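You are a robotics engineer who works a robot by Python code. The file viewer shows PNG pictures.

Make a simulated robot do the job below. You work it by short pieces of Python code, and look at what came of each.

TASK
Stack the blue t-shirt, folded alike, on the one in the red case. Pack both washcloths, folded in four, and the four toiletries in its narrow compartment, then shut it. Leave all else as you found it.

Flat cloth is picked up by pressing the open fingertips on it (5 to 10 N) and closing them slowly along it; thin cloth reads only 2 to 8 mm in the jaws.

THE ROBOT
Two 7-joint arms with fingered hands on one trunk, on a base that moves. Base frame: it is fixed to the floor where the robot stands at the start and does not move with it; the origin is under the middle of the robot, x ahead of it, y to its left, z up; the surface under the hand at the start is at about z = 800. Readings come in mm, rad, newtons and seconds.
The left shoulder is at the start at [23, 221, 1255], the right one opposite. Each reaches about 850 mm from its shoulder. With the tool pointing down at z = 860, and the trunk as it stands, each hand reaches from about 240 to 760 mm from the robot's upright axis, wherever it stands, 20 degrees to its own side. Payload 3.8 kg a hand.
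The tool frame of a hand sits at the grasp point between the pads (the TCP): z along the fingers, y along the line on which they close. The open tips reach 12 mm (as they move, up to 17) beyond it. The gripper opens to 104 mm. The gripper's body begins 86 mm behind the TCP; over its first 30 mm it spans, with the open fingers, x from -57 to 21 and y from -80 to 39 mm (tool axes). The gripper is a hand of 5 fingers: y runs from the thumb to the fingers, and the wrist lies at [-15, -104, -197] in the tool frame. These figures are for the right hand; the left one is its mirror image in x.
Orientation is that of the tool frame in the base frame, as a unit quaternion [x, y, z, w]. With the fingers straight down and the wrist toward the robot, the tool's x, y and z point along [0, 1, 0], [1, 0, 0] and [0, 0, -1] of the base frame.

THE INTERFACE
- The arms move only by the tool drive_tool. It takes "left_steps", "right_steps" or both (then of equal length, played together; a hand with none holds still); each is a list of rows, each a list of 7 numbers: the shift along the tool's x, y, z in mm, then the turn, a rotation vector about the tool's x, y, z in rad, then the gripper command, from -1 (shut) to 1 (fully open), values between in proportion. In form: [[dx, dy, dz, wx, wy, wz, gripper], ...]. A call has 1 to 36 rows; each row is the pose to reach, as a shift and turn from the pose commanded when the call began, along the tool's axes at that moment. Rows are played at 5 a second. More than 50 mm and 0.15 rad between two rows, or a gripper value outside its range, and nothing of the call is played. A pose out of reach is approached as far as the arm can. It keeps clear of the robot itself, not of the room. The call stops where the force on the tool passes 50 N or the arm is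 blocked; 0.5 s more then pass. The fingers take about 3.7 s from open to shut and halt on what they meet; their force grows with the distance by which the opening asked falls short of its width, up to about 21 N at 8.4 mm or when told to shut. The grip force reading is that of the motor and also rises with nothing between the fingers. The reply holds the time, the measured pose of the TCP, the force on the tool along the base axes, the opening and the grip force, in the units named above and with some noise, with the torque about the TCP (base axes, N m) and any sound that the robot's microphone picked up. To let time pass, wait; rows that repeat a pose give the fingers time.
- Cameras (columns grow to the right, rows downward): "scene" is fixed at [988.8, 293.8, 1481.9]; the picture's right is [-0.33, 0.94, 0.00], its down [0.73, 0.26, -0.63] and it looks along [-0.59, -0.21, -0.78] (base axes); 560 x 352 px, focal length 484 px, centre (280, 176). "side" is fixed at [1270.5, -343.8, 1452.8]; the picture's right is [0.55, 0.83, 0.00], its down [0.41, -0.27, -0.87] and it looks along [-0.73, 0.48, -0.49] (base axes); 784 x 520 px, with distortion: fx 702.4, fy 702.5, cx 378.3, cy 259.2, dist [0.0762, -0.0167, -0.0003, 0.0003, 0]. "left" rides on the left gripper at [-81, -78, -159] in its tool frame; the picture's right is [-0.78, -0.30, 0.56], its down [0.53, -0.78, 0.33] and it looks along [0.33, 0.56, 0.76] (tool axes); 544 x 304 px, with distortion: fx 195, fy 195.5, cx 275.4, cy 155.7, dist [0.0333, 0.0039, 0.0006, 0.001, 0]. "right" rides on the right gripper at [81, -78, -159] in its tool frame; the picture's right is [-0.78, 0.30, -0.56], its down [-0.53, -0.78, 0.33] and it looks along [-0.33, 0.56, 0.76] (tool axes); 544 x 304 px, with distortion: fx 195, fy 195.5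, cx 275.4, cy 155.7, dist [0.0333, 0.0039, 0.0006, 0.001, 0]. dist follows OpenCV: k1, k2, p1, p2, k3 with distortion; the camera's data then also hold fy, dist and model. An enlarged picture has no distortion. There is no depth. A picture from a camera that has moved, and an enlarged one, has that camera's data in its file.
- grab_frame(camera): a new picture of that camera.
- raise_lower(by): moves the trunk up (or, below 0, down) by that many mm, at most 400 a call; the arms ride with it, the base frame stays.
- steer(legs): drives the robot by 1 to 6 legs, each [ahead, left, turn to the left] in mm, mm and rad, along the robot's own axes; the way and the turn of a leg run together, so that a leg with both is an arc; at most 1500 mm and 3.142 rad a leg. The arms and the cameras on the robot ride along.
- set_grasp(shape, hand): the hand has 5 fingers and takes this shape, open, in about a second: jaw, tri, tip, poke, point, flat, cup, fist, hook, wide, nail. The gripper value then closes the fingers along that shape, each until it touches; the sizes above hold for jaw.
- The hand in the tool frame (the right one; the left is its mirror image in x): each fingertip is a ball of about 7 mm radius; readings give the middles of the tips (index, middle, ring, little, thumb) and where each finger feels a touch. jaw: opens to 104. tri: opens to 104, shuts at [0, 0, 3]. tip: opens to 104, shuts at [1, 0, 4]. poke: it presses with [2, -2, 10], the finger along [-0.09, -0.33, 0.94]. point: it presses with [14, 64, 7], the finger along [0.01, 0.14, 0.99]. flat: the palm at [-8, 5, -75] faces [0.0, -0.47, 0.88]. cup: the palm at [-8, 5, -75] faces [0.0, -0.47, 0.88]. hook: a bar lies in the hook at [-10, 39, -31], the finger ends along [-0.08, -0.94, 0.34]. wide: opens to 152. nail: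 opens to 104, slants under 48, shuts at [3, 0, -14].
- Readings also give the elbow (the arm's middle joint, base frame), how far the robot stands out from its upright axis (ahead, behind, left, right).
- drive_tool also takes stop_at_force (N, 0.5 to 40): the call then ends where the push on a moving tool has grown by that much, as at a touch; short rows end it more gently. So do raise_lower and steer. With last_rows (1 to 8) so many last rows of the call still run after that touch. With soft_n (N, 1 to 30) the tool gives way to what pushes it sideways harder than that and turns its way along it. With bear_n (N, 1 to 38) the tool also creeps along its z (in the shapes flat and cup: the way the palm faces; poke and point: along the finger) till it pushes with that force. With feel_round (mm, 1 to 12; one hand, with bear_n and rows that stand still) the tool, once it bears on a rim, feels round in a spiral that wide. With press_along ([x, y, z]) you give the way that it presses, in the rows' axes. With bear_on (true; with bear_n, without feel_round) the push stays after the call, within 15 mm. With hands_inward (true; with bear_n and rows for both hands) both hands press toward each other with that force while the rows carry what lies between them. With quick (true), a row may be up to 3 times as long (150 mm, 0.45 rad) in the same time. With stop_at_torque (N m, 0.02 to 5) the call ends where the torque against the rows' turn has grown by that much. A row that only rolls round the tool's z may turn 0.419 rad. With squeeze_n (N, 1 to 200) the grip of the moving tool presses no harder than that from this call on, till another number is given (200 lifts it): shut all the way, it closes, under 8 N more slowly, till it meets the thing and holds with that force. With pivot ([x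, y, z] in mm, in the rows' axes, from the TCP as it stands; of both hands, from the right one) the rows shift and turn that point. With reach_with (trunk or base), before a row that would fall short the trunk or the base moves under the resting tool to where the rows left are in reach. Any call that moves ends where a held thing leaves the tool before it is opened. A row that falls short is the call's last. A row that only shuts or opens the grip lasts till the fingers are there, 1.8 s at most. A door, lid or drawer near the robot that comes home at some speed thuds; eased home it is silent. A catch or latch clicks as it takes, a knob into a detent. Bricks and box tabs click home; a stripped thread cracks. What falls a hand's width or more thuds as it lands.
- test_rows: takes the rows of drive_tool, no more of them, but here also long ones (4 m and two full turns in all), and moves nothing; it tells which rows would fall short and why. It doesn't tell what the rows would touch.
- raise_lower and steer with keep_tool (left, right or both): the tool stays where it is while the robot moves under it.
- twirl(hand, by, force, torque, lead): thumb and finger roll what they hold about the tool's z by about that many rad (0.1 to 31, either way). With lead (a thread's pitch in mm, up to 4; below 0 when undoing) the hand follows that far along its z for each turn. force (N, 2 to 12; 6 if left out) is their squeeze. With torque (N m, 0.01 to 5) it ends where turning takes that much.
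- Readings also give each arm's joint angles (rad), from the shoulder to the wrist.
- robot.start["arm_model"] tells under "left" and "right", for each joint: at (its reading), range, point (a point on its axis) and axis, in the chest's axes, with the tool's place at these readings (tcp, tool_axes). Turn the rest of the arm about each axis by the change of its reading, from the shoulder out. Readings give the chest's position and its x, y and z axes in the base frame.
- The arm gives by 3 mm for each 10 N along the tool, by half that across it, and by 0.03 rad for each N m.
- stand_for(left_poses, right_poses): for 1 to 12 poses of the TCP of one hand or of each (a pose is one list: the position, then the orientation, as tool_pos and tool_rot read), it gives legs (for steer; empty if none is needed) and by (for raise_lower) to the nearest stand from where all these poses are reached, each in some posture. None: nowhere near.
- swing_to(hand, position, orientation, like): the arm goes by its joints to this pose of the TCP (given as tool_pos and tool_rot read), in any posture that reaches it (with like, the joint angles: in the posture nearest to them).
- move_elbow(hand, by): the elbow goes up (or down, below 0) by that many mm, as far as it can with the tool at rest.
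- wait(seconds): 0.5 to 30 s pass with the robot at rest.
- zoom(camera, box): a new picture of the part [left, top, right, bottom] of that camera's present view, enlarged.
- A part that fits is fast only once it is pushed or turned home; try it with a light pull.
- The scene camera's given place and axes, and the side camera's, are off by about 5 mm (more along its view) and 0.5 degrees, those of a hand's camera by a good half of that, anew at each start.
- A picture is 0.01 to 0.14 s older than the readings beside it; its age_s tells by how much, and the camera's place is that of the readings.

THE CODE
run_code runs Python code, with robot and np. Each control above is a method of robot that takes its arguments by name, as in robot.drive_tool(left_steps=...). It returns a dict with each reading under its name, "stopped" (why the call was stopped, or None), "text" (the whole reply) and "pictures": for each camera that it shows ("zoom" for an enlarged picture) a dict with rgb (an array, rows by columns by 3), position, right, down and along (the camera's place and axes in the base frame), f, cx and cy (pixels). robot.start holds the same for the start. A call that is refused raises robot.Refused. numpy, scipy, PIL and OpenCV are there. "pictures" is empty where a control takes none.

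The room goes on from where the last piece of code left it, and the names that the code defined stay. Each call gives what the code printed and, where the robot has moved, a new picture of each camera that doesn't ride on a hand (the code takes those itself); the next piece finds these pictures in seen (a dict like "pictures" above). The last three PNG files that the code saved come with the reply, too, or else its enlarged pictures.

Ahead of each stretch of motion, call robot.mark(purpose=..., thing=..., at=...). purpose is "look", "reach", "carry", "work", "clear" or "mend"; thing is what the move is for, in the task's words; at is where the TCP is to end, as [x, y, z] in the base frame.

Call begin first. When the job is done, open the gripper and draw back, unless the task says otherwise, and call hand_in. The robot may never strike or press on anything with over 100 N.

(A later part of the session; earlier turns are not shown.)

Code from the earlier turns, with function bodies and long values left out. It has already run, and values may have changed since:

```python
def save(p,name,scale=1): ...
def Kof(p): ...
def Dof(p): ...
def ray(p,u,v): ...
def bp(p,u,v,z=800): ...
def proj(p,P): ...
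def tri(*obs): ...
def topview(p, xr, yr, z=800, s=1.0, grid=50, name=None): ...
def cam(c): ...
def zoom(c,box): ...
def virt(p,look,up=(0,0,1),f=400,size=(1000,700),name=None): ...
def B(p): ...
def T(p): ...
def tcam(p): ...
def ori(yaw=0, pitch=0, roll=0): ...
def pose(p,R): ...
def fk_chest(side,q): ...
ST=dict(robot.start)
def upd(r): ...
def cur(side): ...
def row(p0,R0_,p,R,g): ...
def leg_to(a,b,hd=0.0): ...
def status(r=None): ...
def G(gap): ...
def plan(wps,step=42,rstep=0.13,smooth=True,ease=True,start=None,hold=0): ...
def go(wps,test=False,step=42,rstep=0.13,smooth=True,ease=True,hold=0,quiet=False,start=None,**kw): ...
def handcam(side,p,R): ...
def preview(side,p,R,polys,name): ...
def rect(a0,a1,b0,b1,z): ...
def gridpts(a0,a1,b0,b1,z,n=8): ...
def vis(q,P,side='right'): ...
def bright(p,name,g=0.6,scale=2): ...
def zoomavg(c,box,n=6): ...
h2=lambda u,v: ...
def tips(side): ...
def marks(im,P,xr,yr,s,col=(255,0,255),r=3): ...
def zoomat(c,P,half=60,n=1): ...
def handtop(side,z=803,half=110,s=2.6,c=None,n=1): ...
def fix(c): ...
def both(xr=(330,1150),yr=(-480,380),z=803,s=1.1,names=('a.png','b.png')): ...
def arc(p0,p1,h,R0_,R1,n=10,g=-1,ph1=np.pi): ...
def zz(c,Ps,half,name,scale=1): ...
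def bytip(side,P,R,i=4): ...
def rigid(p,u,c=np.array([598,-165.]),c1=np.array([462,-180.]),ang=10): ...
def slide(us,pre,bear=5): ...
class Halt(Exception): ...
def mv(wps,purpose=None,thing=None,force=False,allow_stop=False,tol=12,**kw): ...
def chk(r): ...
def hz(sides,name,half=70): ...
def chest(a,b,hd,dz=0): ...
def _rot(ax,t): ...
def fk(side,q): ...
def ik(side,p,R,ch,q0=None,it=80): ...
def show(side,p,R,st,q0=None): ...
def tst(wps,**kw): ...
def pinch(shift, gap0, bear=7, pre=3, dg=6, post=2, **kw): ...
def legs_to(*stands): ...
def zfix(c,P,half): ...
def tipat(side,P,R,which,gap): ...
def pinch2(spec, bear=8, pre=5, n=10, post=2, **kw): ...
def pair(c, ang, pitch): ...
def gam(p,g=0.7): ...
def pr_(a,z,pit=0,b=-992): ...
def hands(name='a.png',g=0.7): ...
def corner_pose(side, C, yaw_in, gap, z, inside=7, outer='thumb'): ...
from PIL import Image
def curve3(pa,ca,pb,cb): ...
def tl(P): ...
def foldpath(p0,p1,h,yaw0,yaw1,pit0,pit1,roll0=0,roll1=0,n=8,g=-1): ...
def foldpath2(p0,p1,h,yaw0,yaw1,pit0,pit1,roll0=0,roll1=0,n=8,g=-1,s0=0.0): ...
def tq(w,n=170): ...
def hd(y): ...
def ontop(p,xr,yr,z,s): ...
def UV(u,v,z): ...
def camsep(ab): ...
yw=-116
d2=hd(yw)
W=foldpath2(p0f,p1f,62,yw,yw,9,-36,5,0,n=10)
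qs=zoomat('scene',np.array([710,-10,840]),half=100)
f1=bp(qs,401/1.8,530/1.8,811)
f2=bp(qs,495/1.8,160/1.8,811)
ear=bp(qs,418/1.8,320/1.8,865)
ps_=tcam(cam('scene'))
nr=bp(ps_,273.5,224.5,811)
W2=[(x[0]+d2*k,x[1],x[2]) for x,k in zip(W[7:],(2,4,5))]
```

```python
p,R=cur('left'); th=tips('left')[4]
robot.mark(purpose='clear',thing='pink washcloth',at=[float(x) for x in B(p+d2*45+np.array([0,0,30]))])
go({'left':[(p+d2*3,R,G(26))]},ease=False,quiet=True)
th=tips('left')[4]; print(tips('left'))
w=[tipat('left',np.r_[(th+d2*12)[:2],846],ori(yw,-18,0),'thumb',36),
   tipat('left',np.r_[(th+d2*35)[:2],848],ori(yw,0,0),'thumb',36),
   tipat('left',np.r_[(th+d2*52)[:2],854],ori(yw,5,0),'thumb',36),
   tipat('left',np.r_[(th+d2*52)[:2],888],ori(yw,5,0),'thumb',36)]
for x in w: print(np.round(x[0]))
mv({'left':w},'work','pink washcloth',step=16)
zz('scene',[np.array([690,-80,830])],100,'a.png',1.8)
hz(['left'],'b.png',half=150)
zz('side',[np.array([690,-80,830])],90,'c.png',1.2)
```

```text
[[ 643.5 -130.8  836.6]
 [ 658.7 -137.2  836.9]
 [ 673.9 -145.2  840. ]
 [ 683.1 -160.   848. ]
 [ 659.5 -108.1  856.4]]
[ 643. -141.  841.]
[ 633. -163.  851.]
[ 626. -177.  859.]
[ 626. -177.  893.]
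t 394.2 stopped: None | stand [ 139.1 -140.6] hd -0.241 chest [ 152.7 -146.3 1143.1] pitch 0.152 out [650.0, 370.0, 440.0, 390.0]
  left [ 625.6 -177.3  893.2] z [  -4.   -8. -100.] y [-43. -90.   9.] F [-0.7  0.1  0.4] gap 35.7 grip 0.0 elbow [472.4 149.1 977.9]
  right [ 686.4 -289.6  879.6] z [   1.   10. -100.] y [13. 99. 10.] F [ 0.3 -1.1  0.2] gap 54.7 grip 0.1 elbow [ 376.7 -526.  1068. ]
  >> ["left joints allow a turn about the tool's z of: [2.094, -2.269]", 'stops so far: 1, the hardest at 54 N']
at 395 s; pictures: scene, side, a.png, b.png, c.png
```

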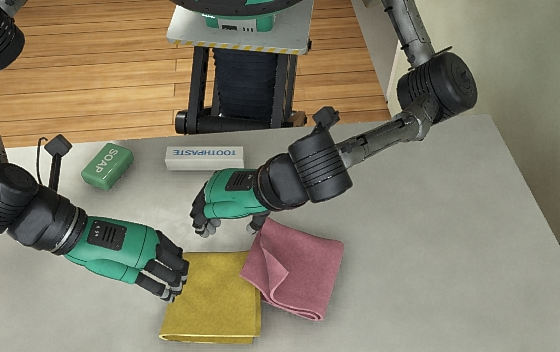

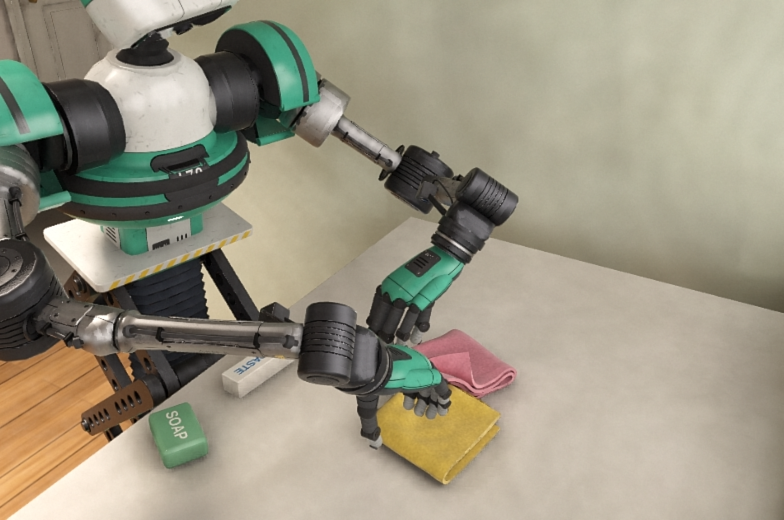

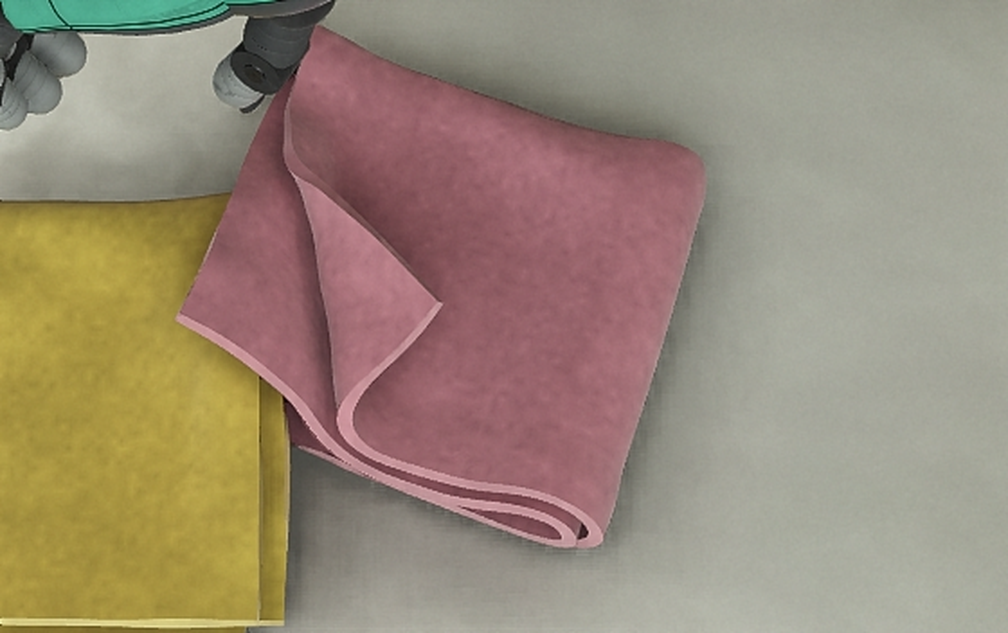

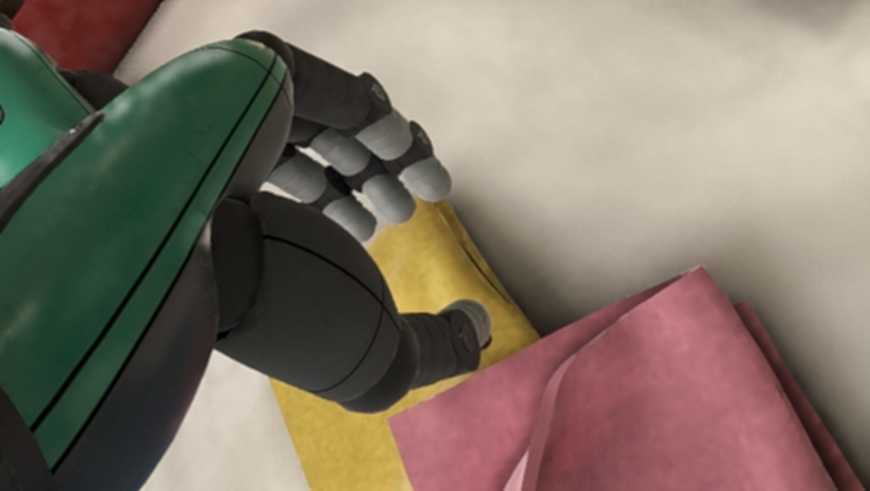

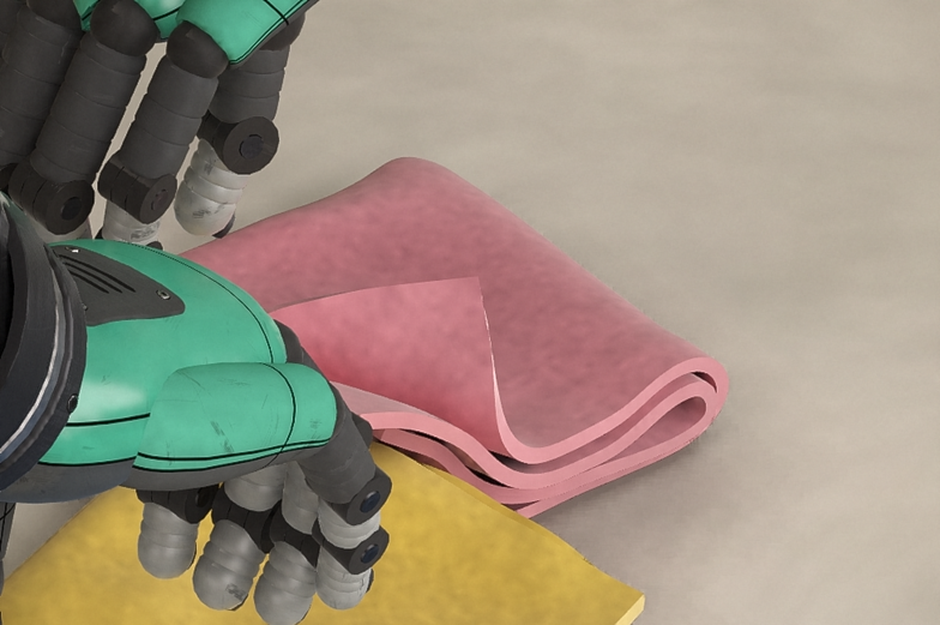

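```python
qs=zoomat('scene',np.array([690,-80,830]),half=100); qd=zoomat('side',np.array([690,-80,830]),half=90)
print('ear',tri((qs,441/1.8,303/1.8),(qd,481/1.2,279/1.2)))
print('ear base far',tri((qs,345/1.8,420/1.8),(qd,508/1.2,440/1.2)))
print('spine far',tri((qs,600/1.8,530/1.8),(qd,727/1.2,385/1.2)))
print('centre corner',tri((qs,698/1.8,155/1.8),(qd,408/1.2,158/1.2)))
print('near right',bp(qs,316/1.8,26/1.8,820),'ear base near',bp(qs,290/1.8,165/1.8,842),'3rd layer corner',bp(qs,178/1.8,318/1.8,845))
both((540,800),(-320,60),815,2.6)
```

```text
ear (array([ 699.4, -101.4,  860. ]), [0.6, 0.6])
ear base far (array([ 721.9, -130.8,  835.9]), [1.5, 1.5])
spine far (array([756.1, -61.8, 822.2]), [2.1, 2.1])
centre corner (array([636.9, -12.9, 823.8]), [0.1, 0.1])
near right [ 574.4 -127.8  820. ] ear base near [ 638.9 -140.4  842. ] 3rd layer corner [ 688.4 -176.3  845. ]
at 395 s; pictures: a.png, b.png
```

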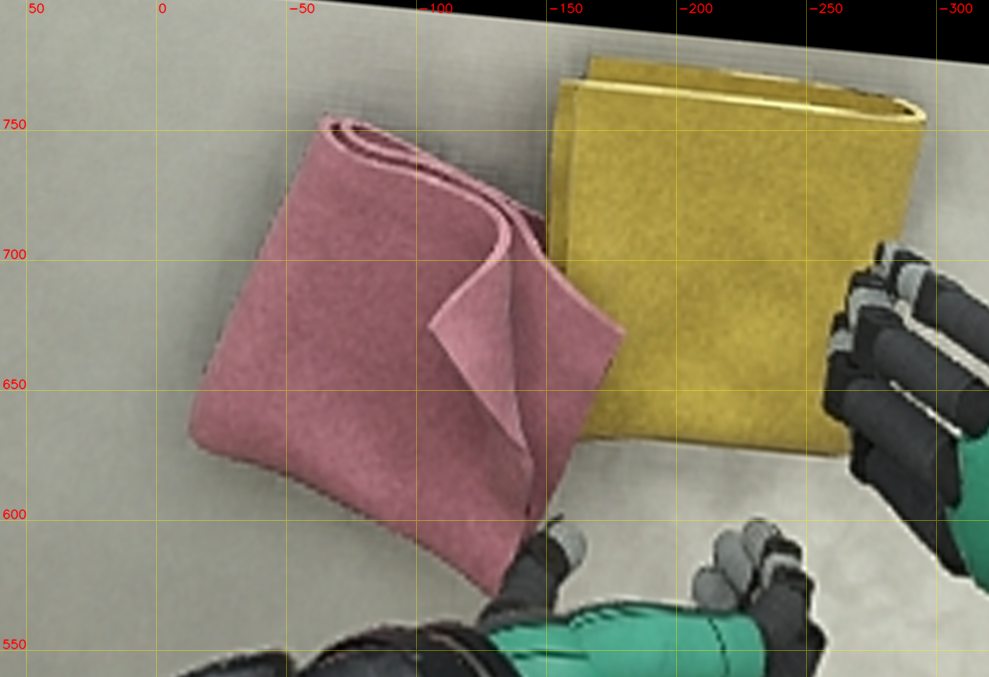

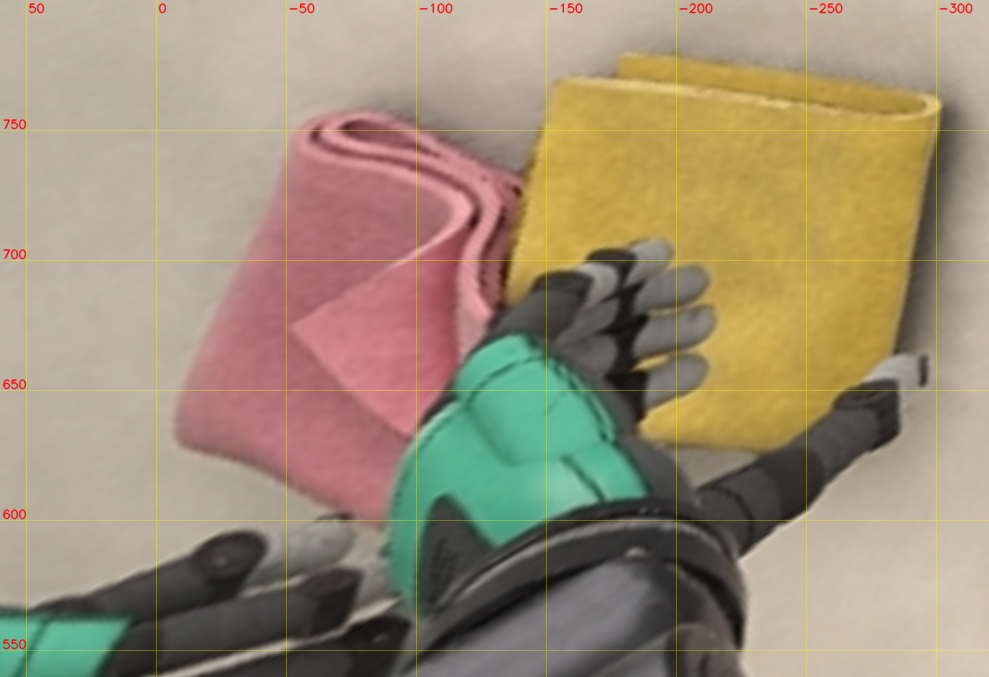

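```python
Re=ori(-97,-5,0)
Kp=np.array([638,-12,0.]); dK=hd(-69)
RK=ori(-69,14,0)
PthK=Kp-dK*11; PthK[2]=845
pK=tipat('left',PthK,RK,'thumb',50)
w=[tipat('left',(676,-95,890),Re,'middle',36),
   tipat('left',(690,-64,872),Re,'middle',36),
   tipat('left',(690,-72,849),Re,'middle',36),
   tipat('left',(686,-120,852),Re,'middle',36),
   tipat('left',(682,-158,858),Re,'middle',36),
   tipat('left',(678,-160,880),Re,'middle',36),
   (np.array([655,-85,888.]),ori(-83,5,0),G(44)),
   pK]
print(pK[0]); print(tq({'left':w},500))
mv({'left':w},'work','pink washcloth',step=22)
print(tips('left'))
Image.fromarray(np.array(handtop('left',z=815,half=110,s=3,c=Kp+dK*35))).save('a.png')
zz('scene',[np.array([690,-120,830])],110,'b.png',1.8)
zz('side',[np.array([690,-80,830])],90,'c.png',1.2)
```

```text
[645.1 -30.6 855.5]
13 rows; every row is in reach
t 399.0 stopped: None | stand [ 139.1 -140.6] hd -0.241 chest [ 152.3 -146.1 1143.9] pitch 0.151 out [650.0, 370.0, 560.0, 390.0]
  left [644.9 -31.1 856.1] z [  8. -23. -97.] y [ 34. -91.  24.] F [ 0.2 -0.2 -0.1] gap 49.6 grip 0.1 elbow [ 338.9  305.8 1009.8]
  right [ 686.2 -289.5  879.6] z [   1.   10. -100.] y [13. 99. 10.] F [ 0.1 -1.   0.7] gap 54.7 grip 0.1 elbow [ 376.7 -526.  1068. ]
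  >> ["left joints allow a turn about the tool's z of: [2.793, -2.094]", 'stops so far: 1, the hardest at 54 N']
[[650.9 -62.6 859.1]
 [666.4 -56.9 860.5]
 [681.9 -49.7 864. ]
 [694.6 -44.  876.1]
 [633.8  -2.3 844.9]]
at 399 s; pictures: scene, side, a.png, b.png, c.png
```

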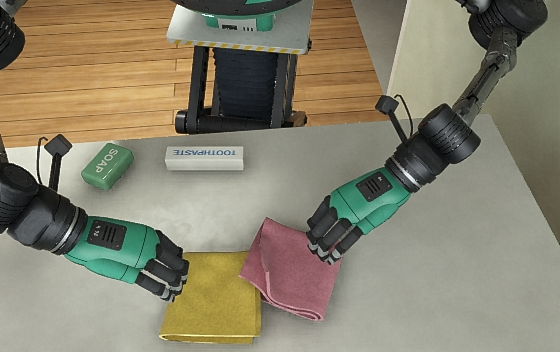

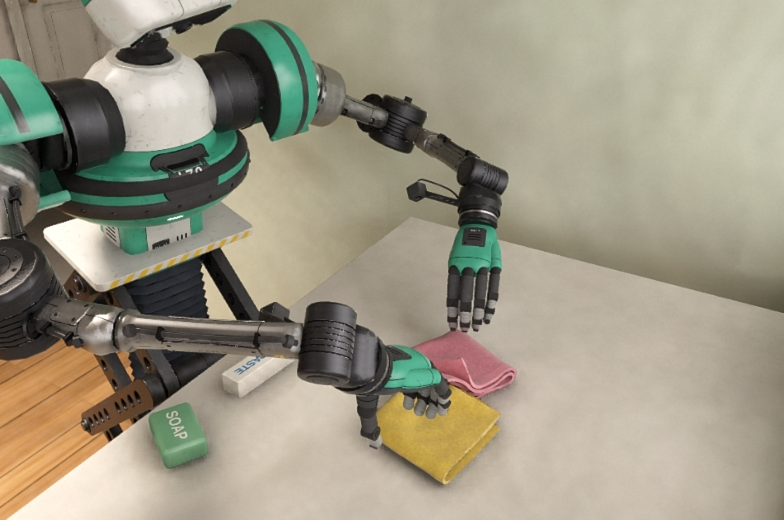

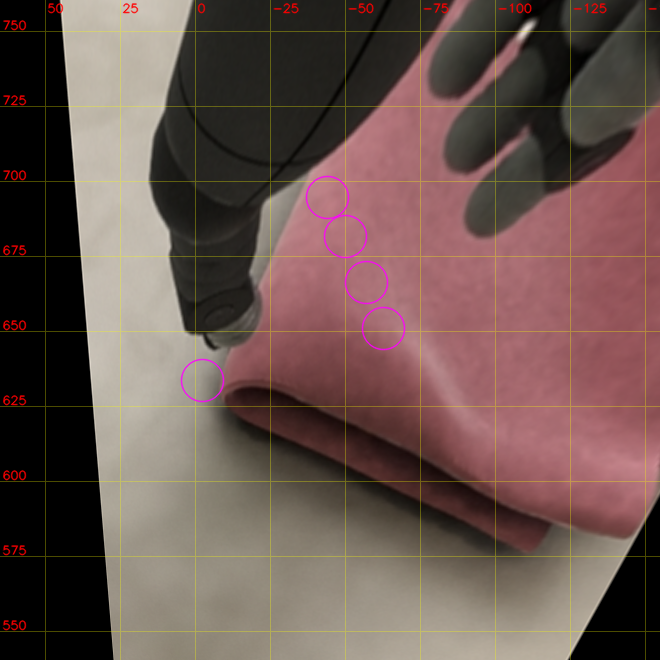

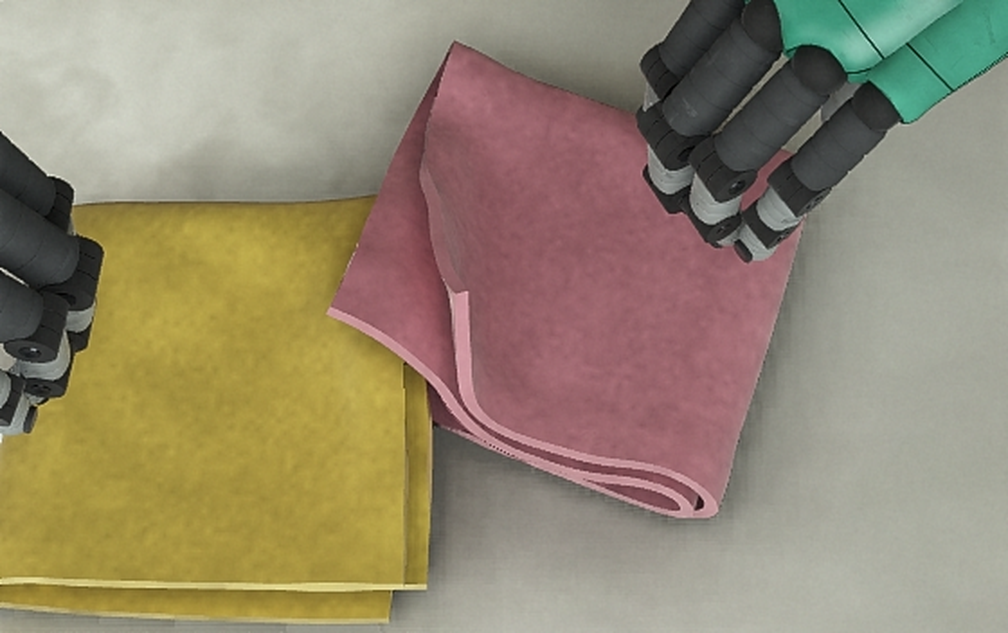

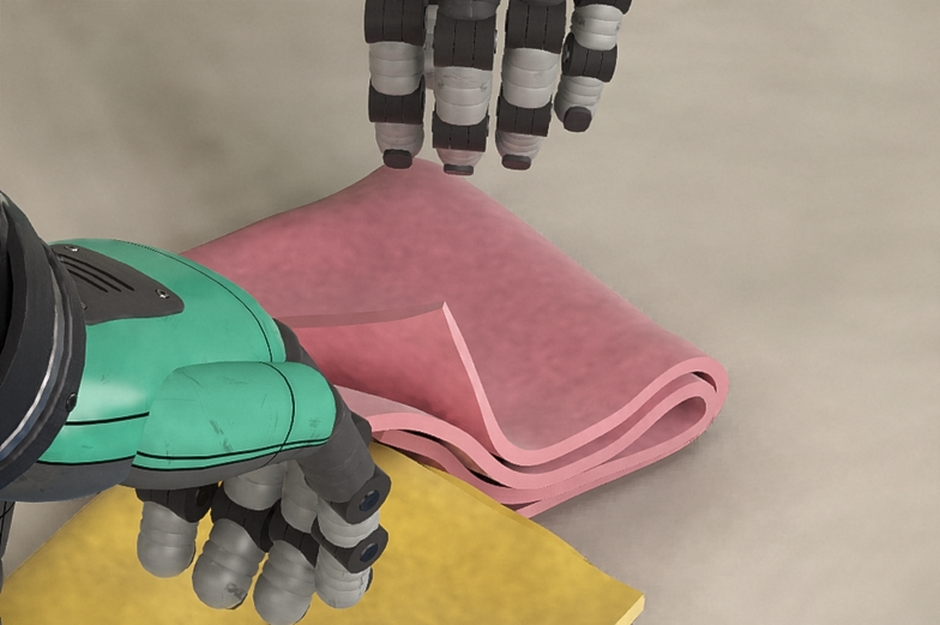

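```python
print(tips('right'))
Image.fromarray(np.array(handtop('right',z=812,half=110,s=3,c=np.array([690,-260,0])))).save('a.png')
q2=zoomat('right',np.array([690,-240,815]),half=150); bright(q2,'b.png',0.8,2)
for st in [(113,-1150,-35,-110),(113,-1130,-28,-110)]:
    print(st)
    qL=np.array(ST['left_joint angles']); qR=np.array(ST['right_joint angles'])
    for yaw_,pl_,pr_2 in ((-120,0,0),(-150,-15,-10),(-180,-28,-15)):
        d=hd(yaw_); c=np.array([622,-1277,975. if yaw_>-180 else 835])
        qL=show('left',c-d*125,ori(yaw_,pl_,8),st,qL); qR=show('right',c+d*125,ori(yaw_+180,pr_2,0),st,qR)
```

```text
[[ 684.9 -253.6  878.8]
 [ 701.6 -256.7  878.7]
 [ 717.8 -257.   883.3]
 [ 733.5 -257.6  895.2]
 [ 681.4 -323.9  873.4]]
(113, -1150, -35, -110)
left err 0 q [ 46.  64. -19.  99. 103. -91. -64.] elbow [ 518. -848. 1050.] wrist [  726. -1072.  1172.] d 450
right err 0 q [ 93.  22. -78.  82. 106. -70. -38.] elbow [  213. -1590.  1121.] wrist [  520. -1483.  1172.] d 507
left err 0 q [  71.   45.  -37.   78.   87. -110.  -91.] elbow [ 563. -956. 1062.] wrist [  767. -1179.  1193.] d 519
right err 0 q [103.  23. -88. 102.  88. -67.  15.] elbow [  207. -1594.  1166.] wrist [  462. -1387.  1187.] d 436
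left err 0 q [  66.   36.  -50.   71.   71.  -98. -124.] elbow [  553. -1000.  1026.] wrist [  747. -1264.  1058.] d 540
right err 0 q [  96.   11. -102.  103.   65.  -67.   64.] elbow [  254. -1549.  1123.] wrist [  447. -1292.  1053.] d 432
(113, -1130, -28, -110)
left err 0 q [ 60.  49. -30.  91.  95. -94. -63.] elbow [ 517. -857. 1035.] wrist [  726. -1072.  1172.] d 477
right err 0 q [ 92.  34. -76.  89. 106. -69. -37.] elbow [  215. -1595.  1119.] wrist [  520. -1483.  1172.] d 484
left err 0 q [  80.   32.  -45.   66.   84. -109.  -95.] elbow [ 550. -959. 1078.] wrist [  767. -1179.  1193.] d 552
right err 0 q [101.  36. -86. 109.  87. -69.  16.] elbow [  211. -1598.  1156.] wrist [  462. -1387.  1187.] d 410
left err 0 q [  75.   21.  -58.   55.   71.  -95. -129.] elbow [  536. -1012.  1044.] wrist [  746. -1264.  1058.] d 577
right err 0 q [  93.   23. -100.  110.   61.  -71.   65.] elbow [  261. -1558.  1110.] wrist [  447. -1292.  1053.] d 405
at 399 s; pictures: a.png, b.png
```

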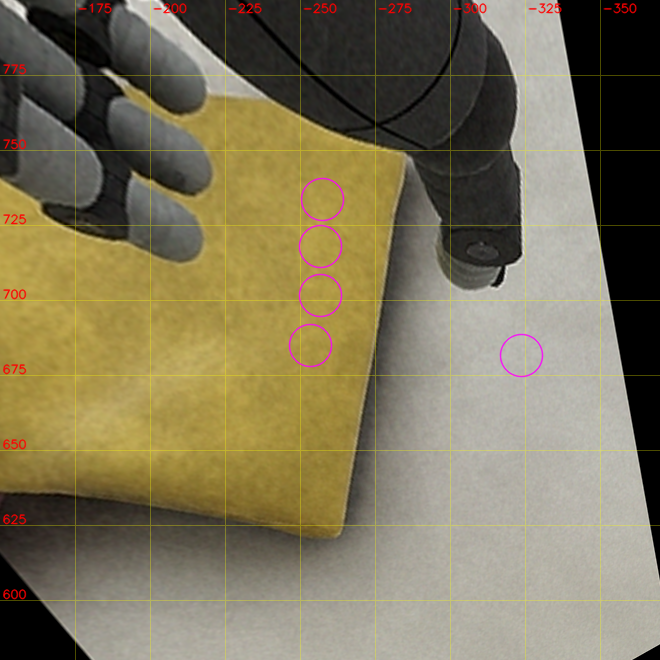

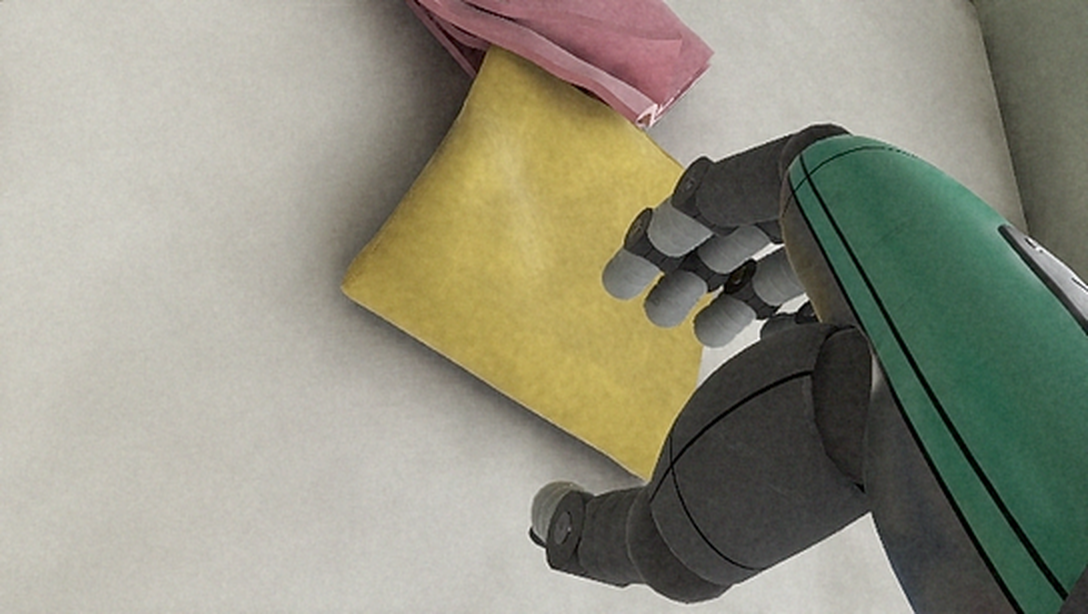

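```python
RK=ori(-69,15,0); RY=ori(80.5,15,0)
wl=[tipat('left',(631,3,832),RK,'thumb',50),tipat('left',(631,3,808),RK,'thumb',50)]
wr=[tipat('right',(683,-289,840),RY,'thumb',50),tipat('right',(683,-288,815),RY,'thumb',50)]
mv({'left':wl,'right':wr},'reach','both washcloths',step=20)
print(tips('left')); print(tips('right'))
hz(['left','right'],'a.png',half=90)
```

```text
t 400.5 stopped: None | stand [ 139.1 -140.6] hd -0.241 chest [ 152.3 -146.3 1143.6] pitch 0.151 out [640.0, 370.0, 560.0, 380.0]
  left [642.7 -25.7 819.4] z [ 10. -24. -97.] y [ 34. -90.  26.] F [0.2 0.1 0.1] gap 49.6 grip 0.1 elbow [327.3 302.4 997. ]
  right [ 687.9 -258.   825.9] z [  4.  25. -97.] y [16. 95. 25.] F [ 0.4 -0.7  0.6] gap 50.0 grip 0.1 elbow [ 368.4 -515.6 1027.1]
  >> ["left joints allow a turn about the tool's z of: [2.793, -2.269]", "right joints allow a turn about the tool's z of: [0.698, -0.698]", 'stops so far: 1, the hardest at 54 N']
[[648.7 -57.1 822.9]
 [664.2 -51.4 824.5]
 [679.6 -44.1 828.1]
 [692.1 -38.1 840.3]
 [631.6   3.  807.7]]
[[ 686.4 -225.6  829.9]
 [ 703.  -228.6  829.7]
 [ 719.4 -231.1  835. ]
 [ 735.8 -234.3  846.4]
 [ 683.3 -288.8  814.8]]
at 401 s; pictures: scene, side, a.png
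```

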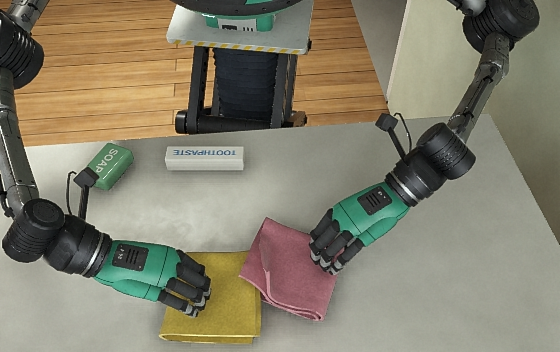

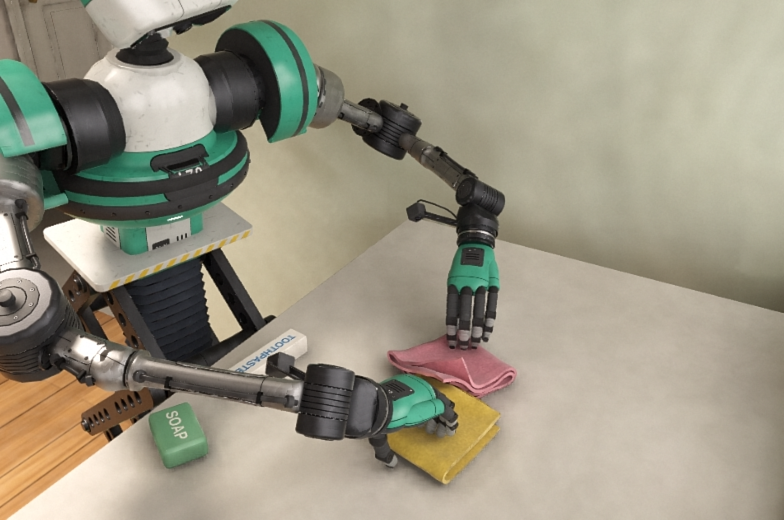

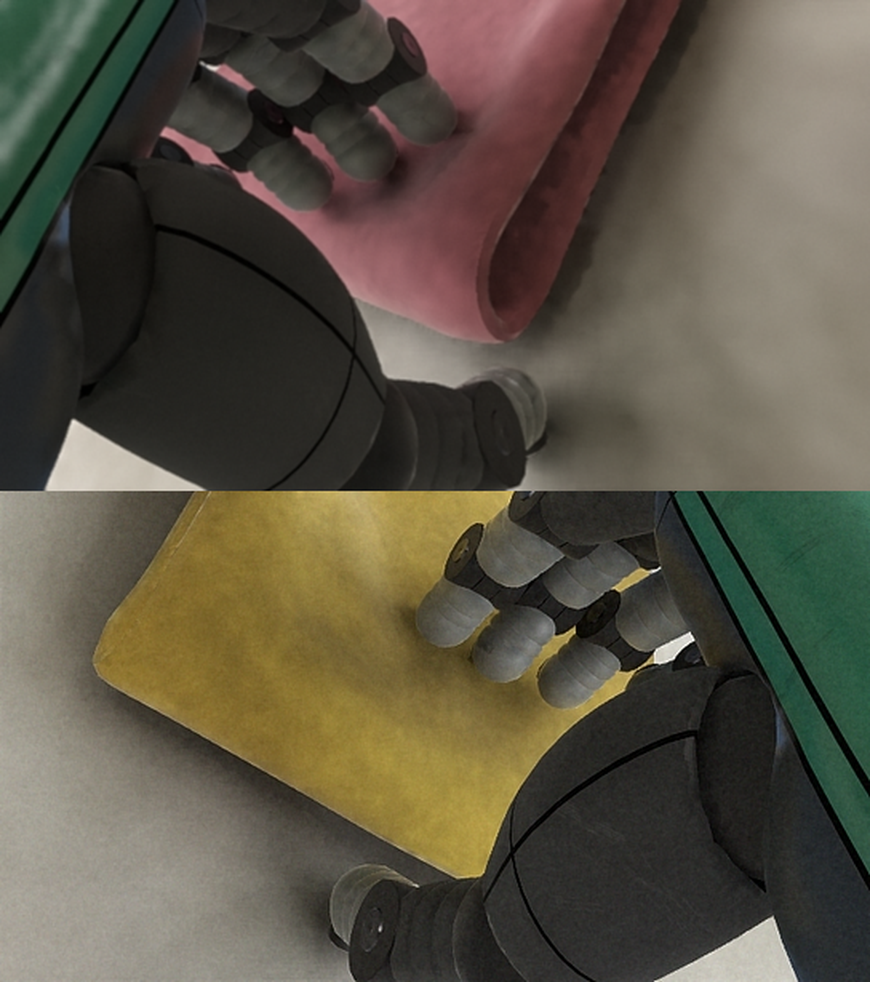

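```python
pinch2({'left':(49,13,5),'right':(49,13,5)},bear=7,pre=3,n=7,post=3)
print(tips('left')); print(tips('right'))
hz(['left','right'],'a.png',half=90)
zz('scene',[np.array([690,-150,830])],120,'b.png',1.8)
zz('side',[np.array([690,-150,830])],110,'c.png',1.3)
```

```text
t 404.2 stopped: None | stand [ 139.1 -140.5] hd -0.241 chest [ 151.  -145.9 1143.7] pitch 0.150 out [630.0, 370.0, 540.0, 380.0]
  left [648.1 -39.4 814.3] z [ 13. -32. -94.] y [ 33. -88.  35.] F [-0.   0.7  7.6] gap 13.7 grip 20.8 elbow [321.5 291.9 978. ]
  right [ 690.5 -243.2  821.5] z [  6.  34. -94.] y [16. 93. 34.] F [ 0.5 -1.6  6.9] gap 14.1 grip 20.9 elbow [ 365.9 -506.7 1014.1]
  >> ['left_mean force: [-1.43, 0.73, 6.95]', 'right_mean force: [1.25, -1.52, 6.49]']
[[648.3 -56.1 816. ]
 [663.9 -50.3 815.6]
 [677.3 -38.1 818.6]
 [689.  -29.3 829.8]
 [643.6 -36.2 813.2]]
[[ 688.1 -226.2  823. ]
 [ 704.2 -231.   822.7]
 [ 720.  -237.1  824. ]
 [ 733.2 -243.9  837. ]
 [ 687.7 -248.1  819.7]]
at 404 s; pictures: scene, side, a.png, b.png, c.png
```

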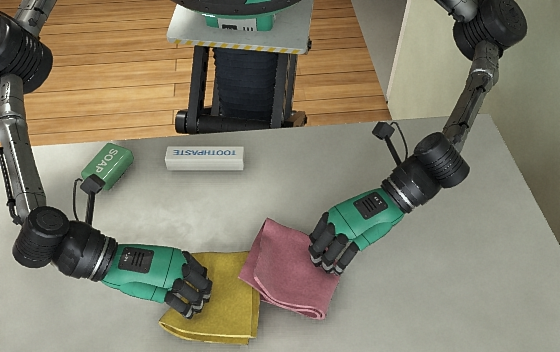

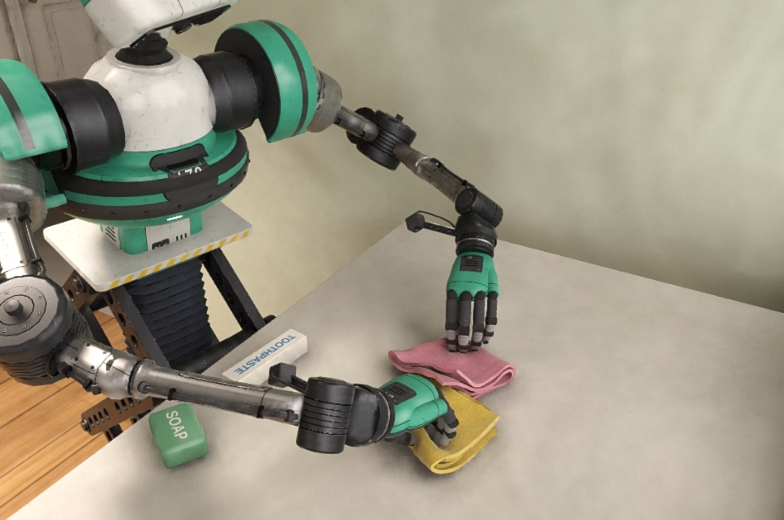

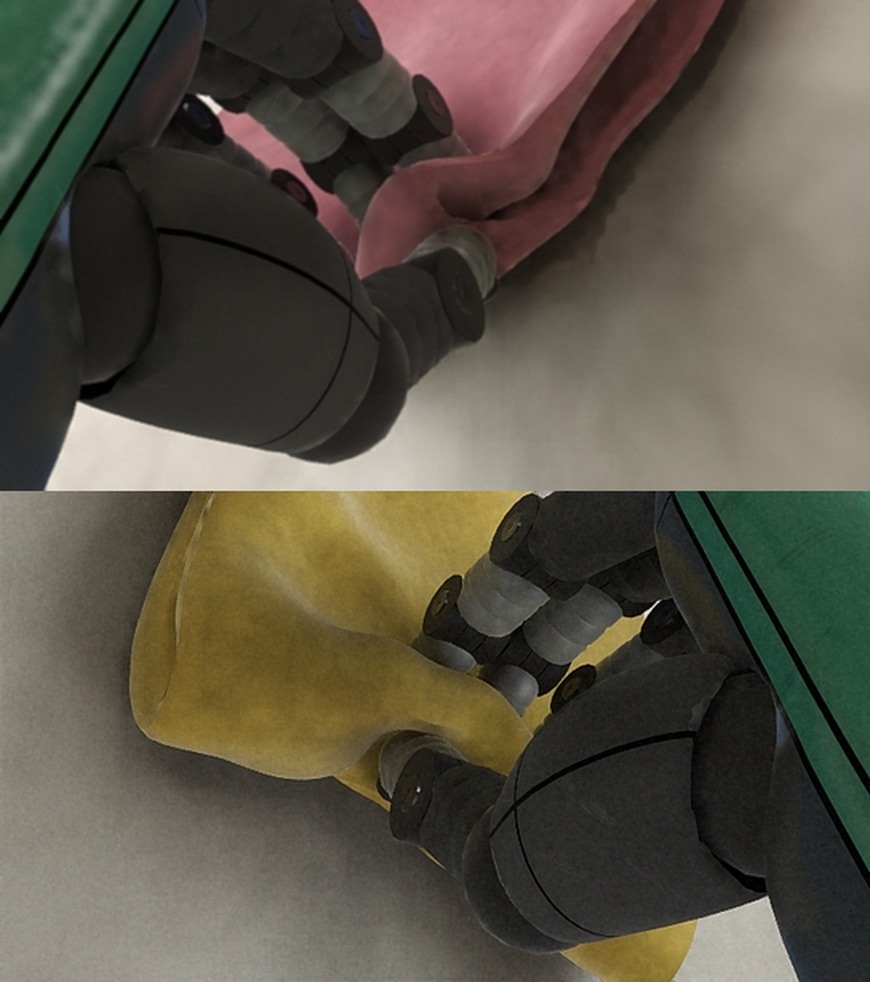

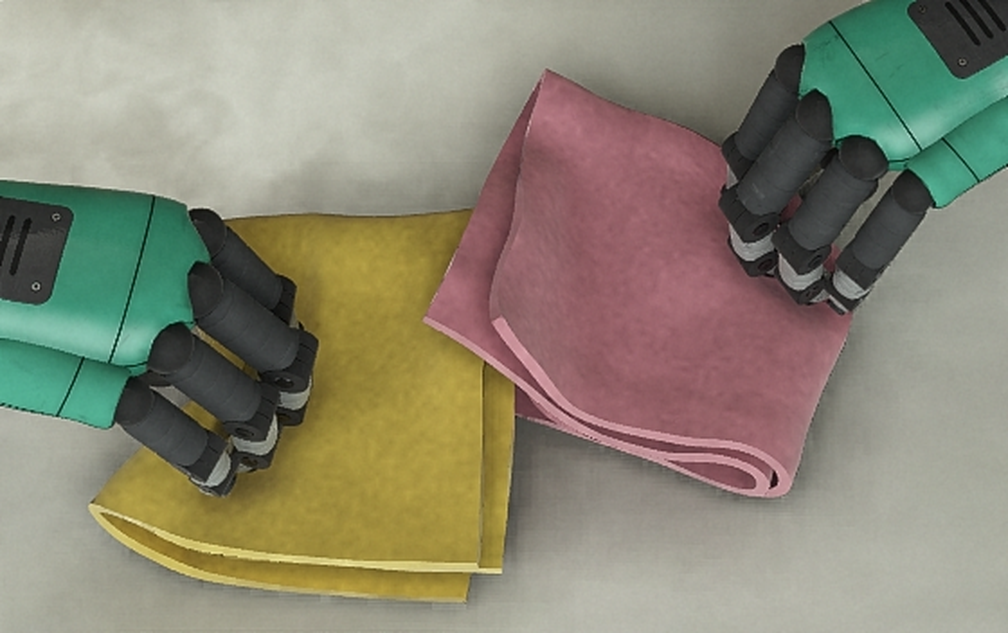

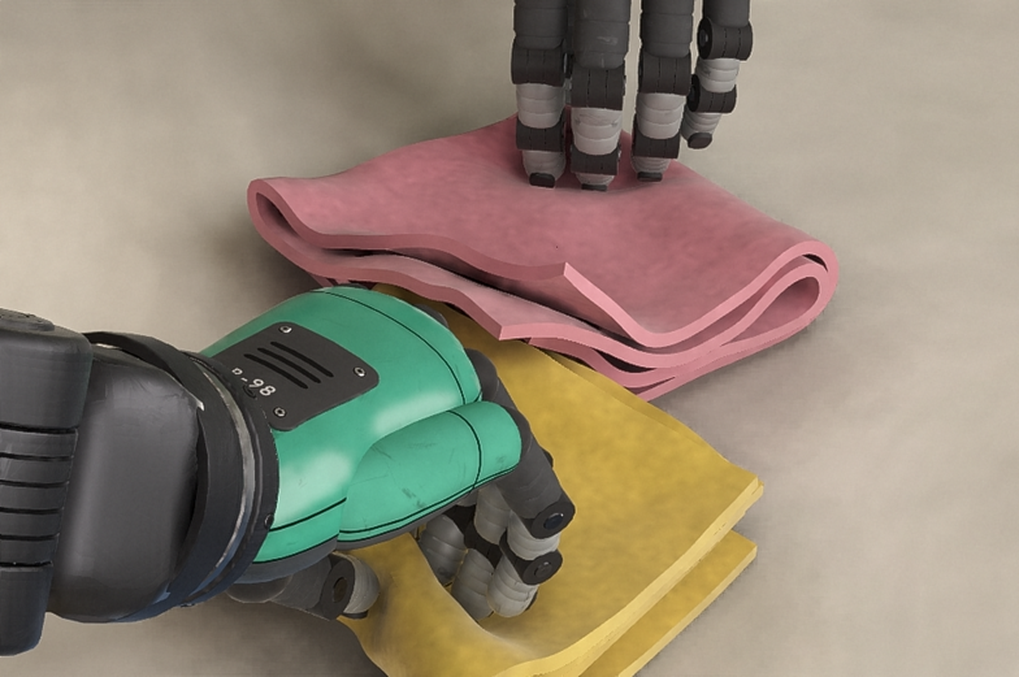

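```python
Lk=np.array([697,-166,0.]); pl0,Rl0=cur('left'); pr0,Rr0=cur('right')
def PZ(p,z): return np.array([p[0],p[1],z],float)
wl=[(PZ(Lk+137*hd(106),828),ori(-74,18,0),-1),(PZ(Lk+138*hd(95),835),ori(-85,15,0),-1),(PZ(Lk+139*hd(83),845),ori(-97,12,0),-1),(PZ(Lk+139*hd(83),885),ori(-97,10,0),-1)]
wr=[(PZ(pr0,833),ori(80.5,18,0),-1),(PZ(pr0,838),ori(81.5,15,0),-1),(PZ(pr0,850),ori(83,12,0),-1),(PZ(pr0,890),ori(83,10,0),-1)]
print(tq({'left':wl,'right':wr},400))
mv({'left':wl,'right':wr},'carry','both washcloths',step=14,rstep=0.09)
hz(['left','right'],'a.png',half=130)
zz('scene',[np.array([700,-150,860])],130,'b.png',1.8)
zz('side',[np.array([700,-150,860])],120,'c.png',1.3)
```

```text
6 rows; every row is in reach
t 406.7 stopped: None | stand [ 139.1 -140.6] hd -0.241 chest [ 152.7 -146.1 1143.5] pitch 0.151 out [650.0, 370.0, 500.0, 370.0]
  left [714.7 -28.4 880.4] z [ -3. -17. -99.] y [-12. -98.  17.] F [-0.6 -0.4 -0.1] gap 8.9 grip 21.2 elbow [443.8 218.7 994. ]
  right [ 691.  -242.5  886.5] z [  2.  17. -99.] y [12. 98. 17.] F [ 0.1 -0.4  0. ] gap 9.7 grip 20.6 elbow [ 386. -506. 1060.]
  >> ["left joints allow a turn about the tool's z of: [1.92, -3.84]", "right joints allow a turn about the tool's z of: [3.491, -0.524]", 'stops so far: 1, the hardest at 54 N']
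at 407 s; pictures: scene, side, a.png, b.png, c.png
```

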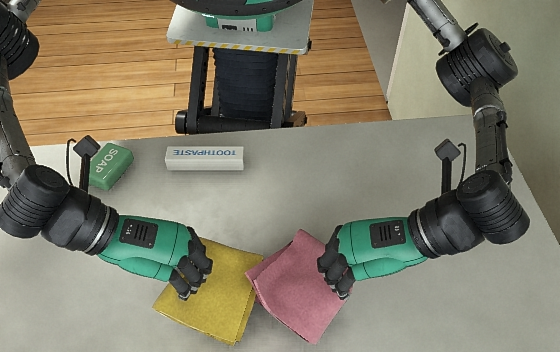

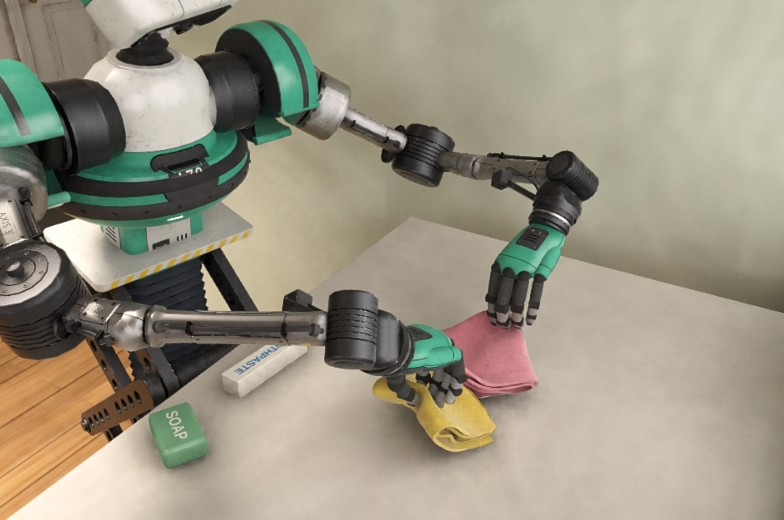

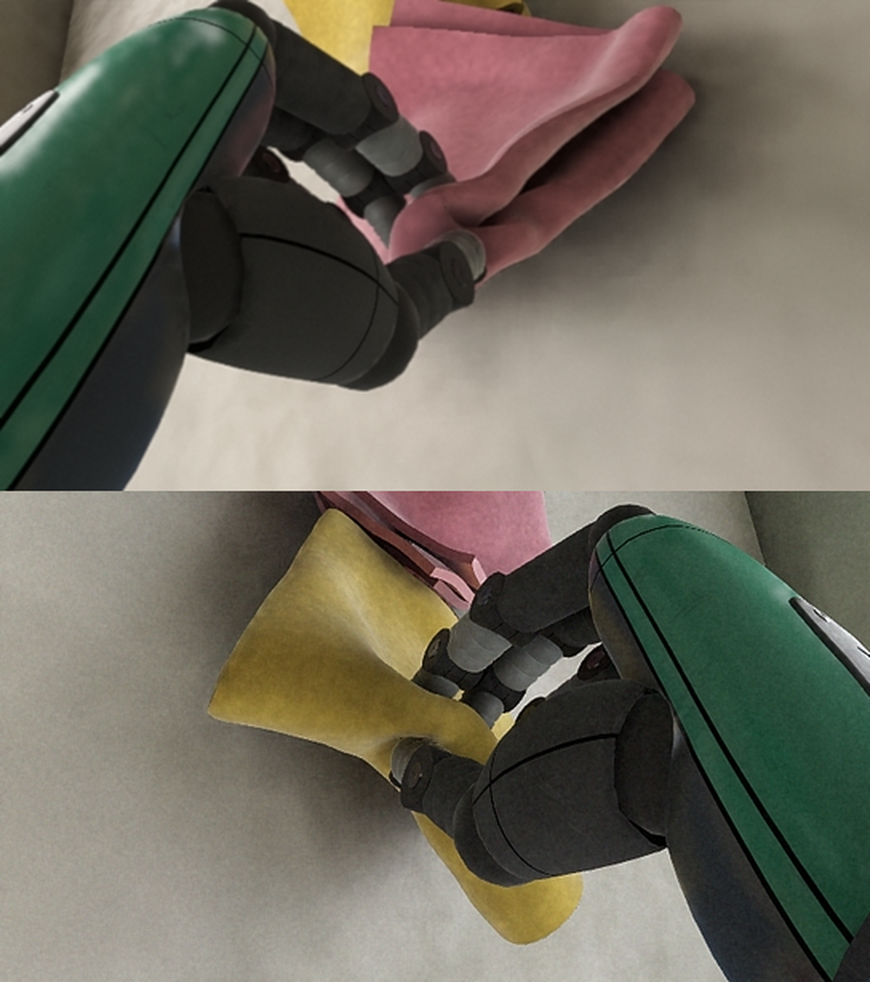

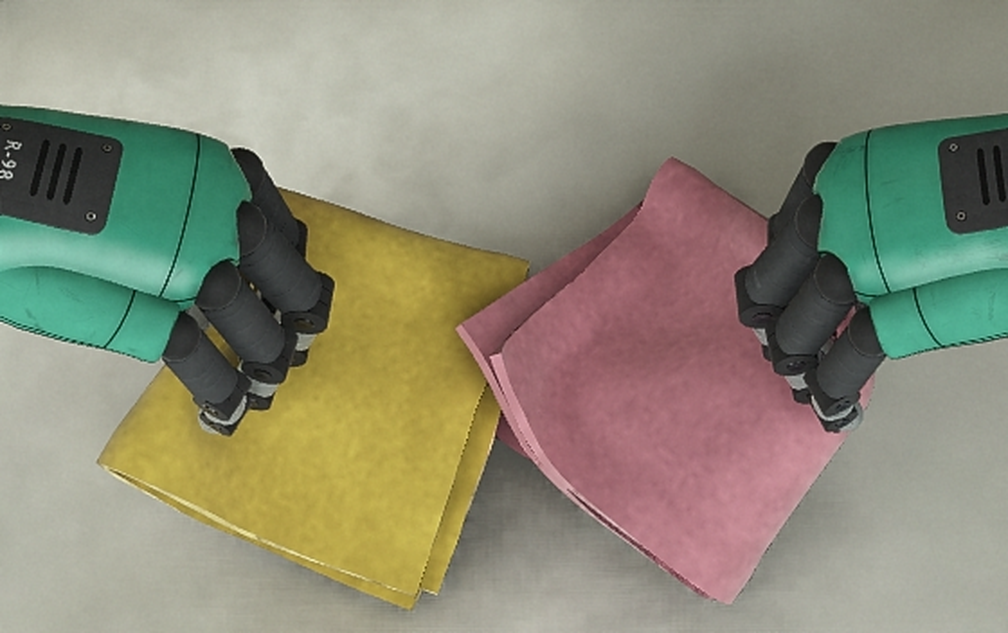

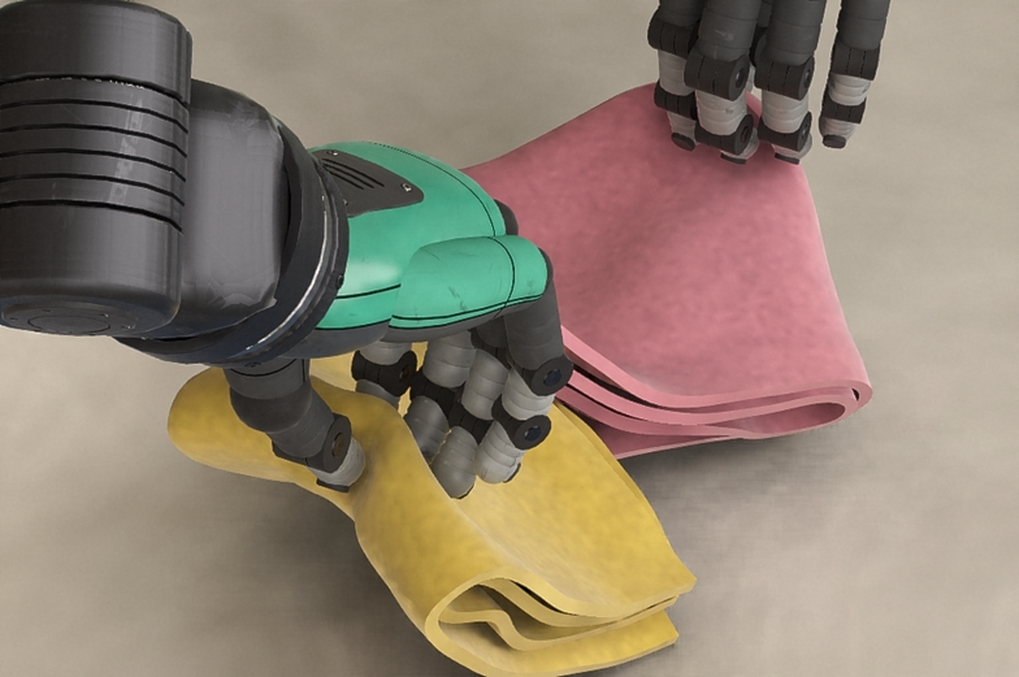

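```python
pl0,Rl0=cur('left'); pr0,Rr0=cur('right'); e=hd(83.5)
wl=[(PZ(pl0+e*6,950),ori(-97,8,0),-1)]; wr=[(PZ(pr0-e*6,952),ori(83,8,0),-1)]
mv({'left':wl,'right':wr},'carry','both washcloths',step=18)
hz(['left','right'],'a.png',half=130)
qs=zoomat('scene',np.array([700,-150,920]),half=130); bright(qs,'b.png',1,1.8)
qd=zoomat('side',np.array([700,-150,920]),half=120); bright(qd,'c.png',1,1.3)
```

```text
t 408.5 stopped: None | stand [ 139.1 -140.6] hd -0.241 chest [ 152.8 -146.4 1142.9] pitch 0.152 out [650.0, 370.0, 500.0, 380.0]
  left [715.1 -23.4 950.1] z [ -2. -14. -99.] y [-12. -98.  14.] F [-0.5 -0.2 -0.6] gap 8.9 grip 20.7 elbow [ 458.3  218.6 1017.1]
  right [ 690.2 -249.2  951.5] z [  2.  14. -99.] y [12. 98. 15.] F [ 0.9 -0.6 -0.2] gap 9.5 grip 20.6 elbow [ 390.2 -513.5 1091.1]
  >> ["left joints allow a turn about the tool's z of: [1.92, -4.189]", "right joints allow a turn about the tool's z of: [3.491, -0.698]", 'stops so far: 1, the hardest at 54 N']
at 409 s; pictures: scene, side, a.png, b.png, c.png
```

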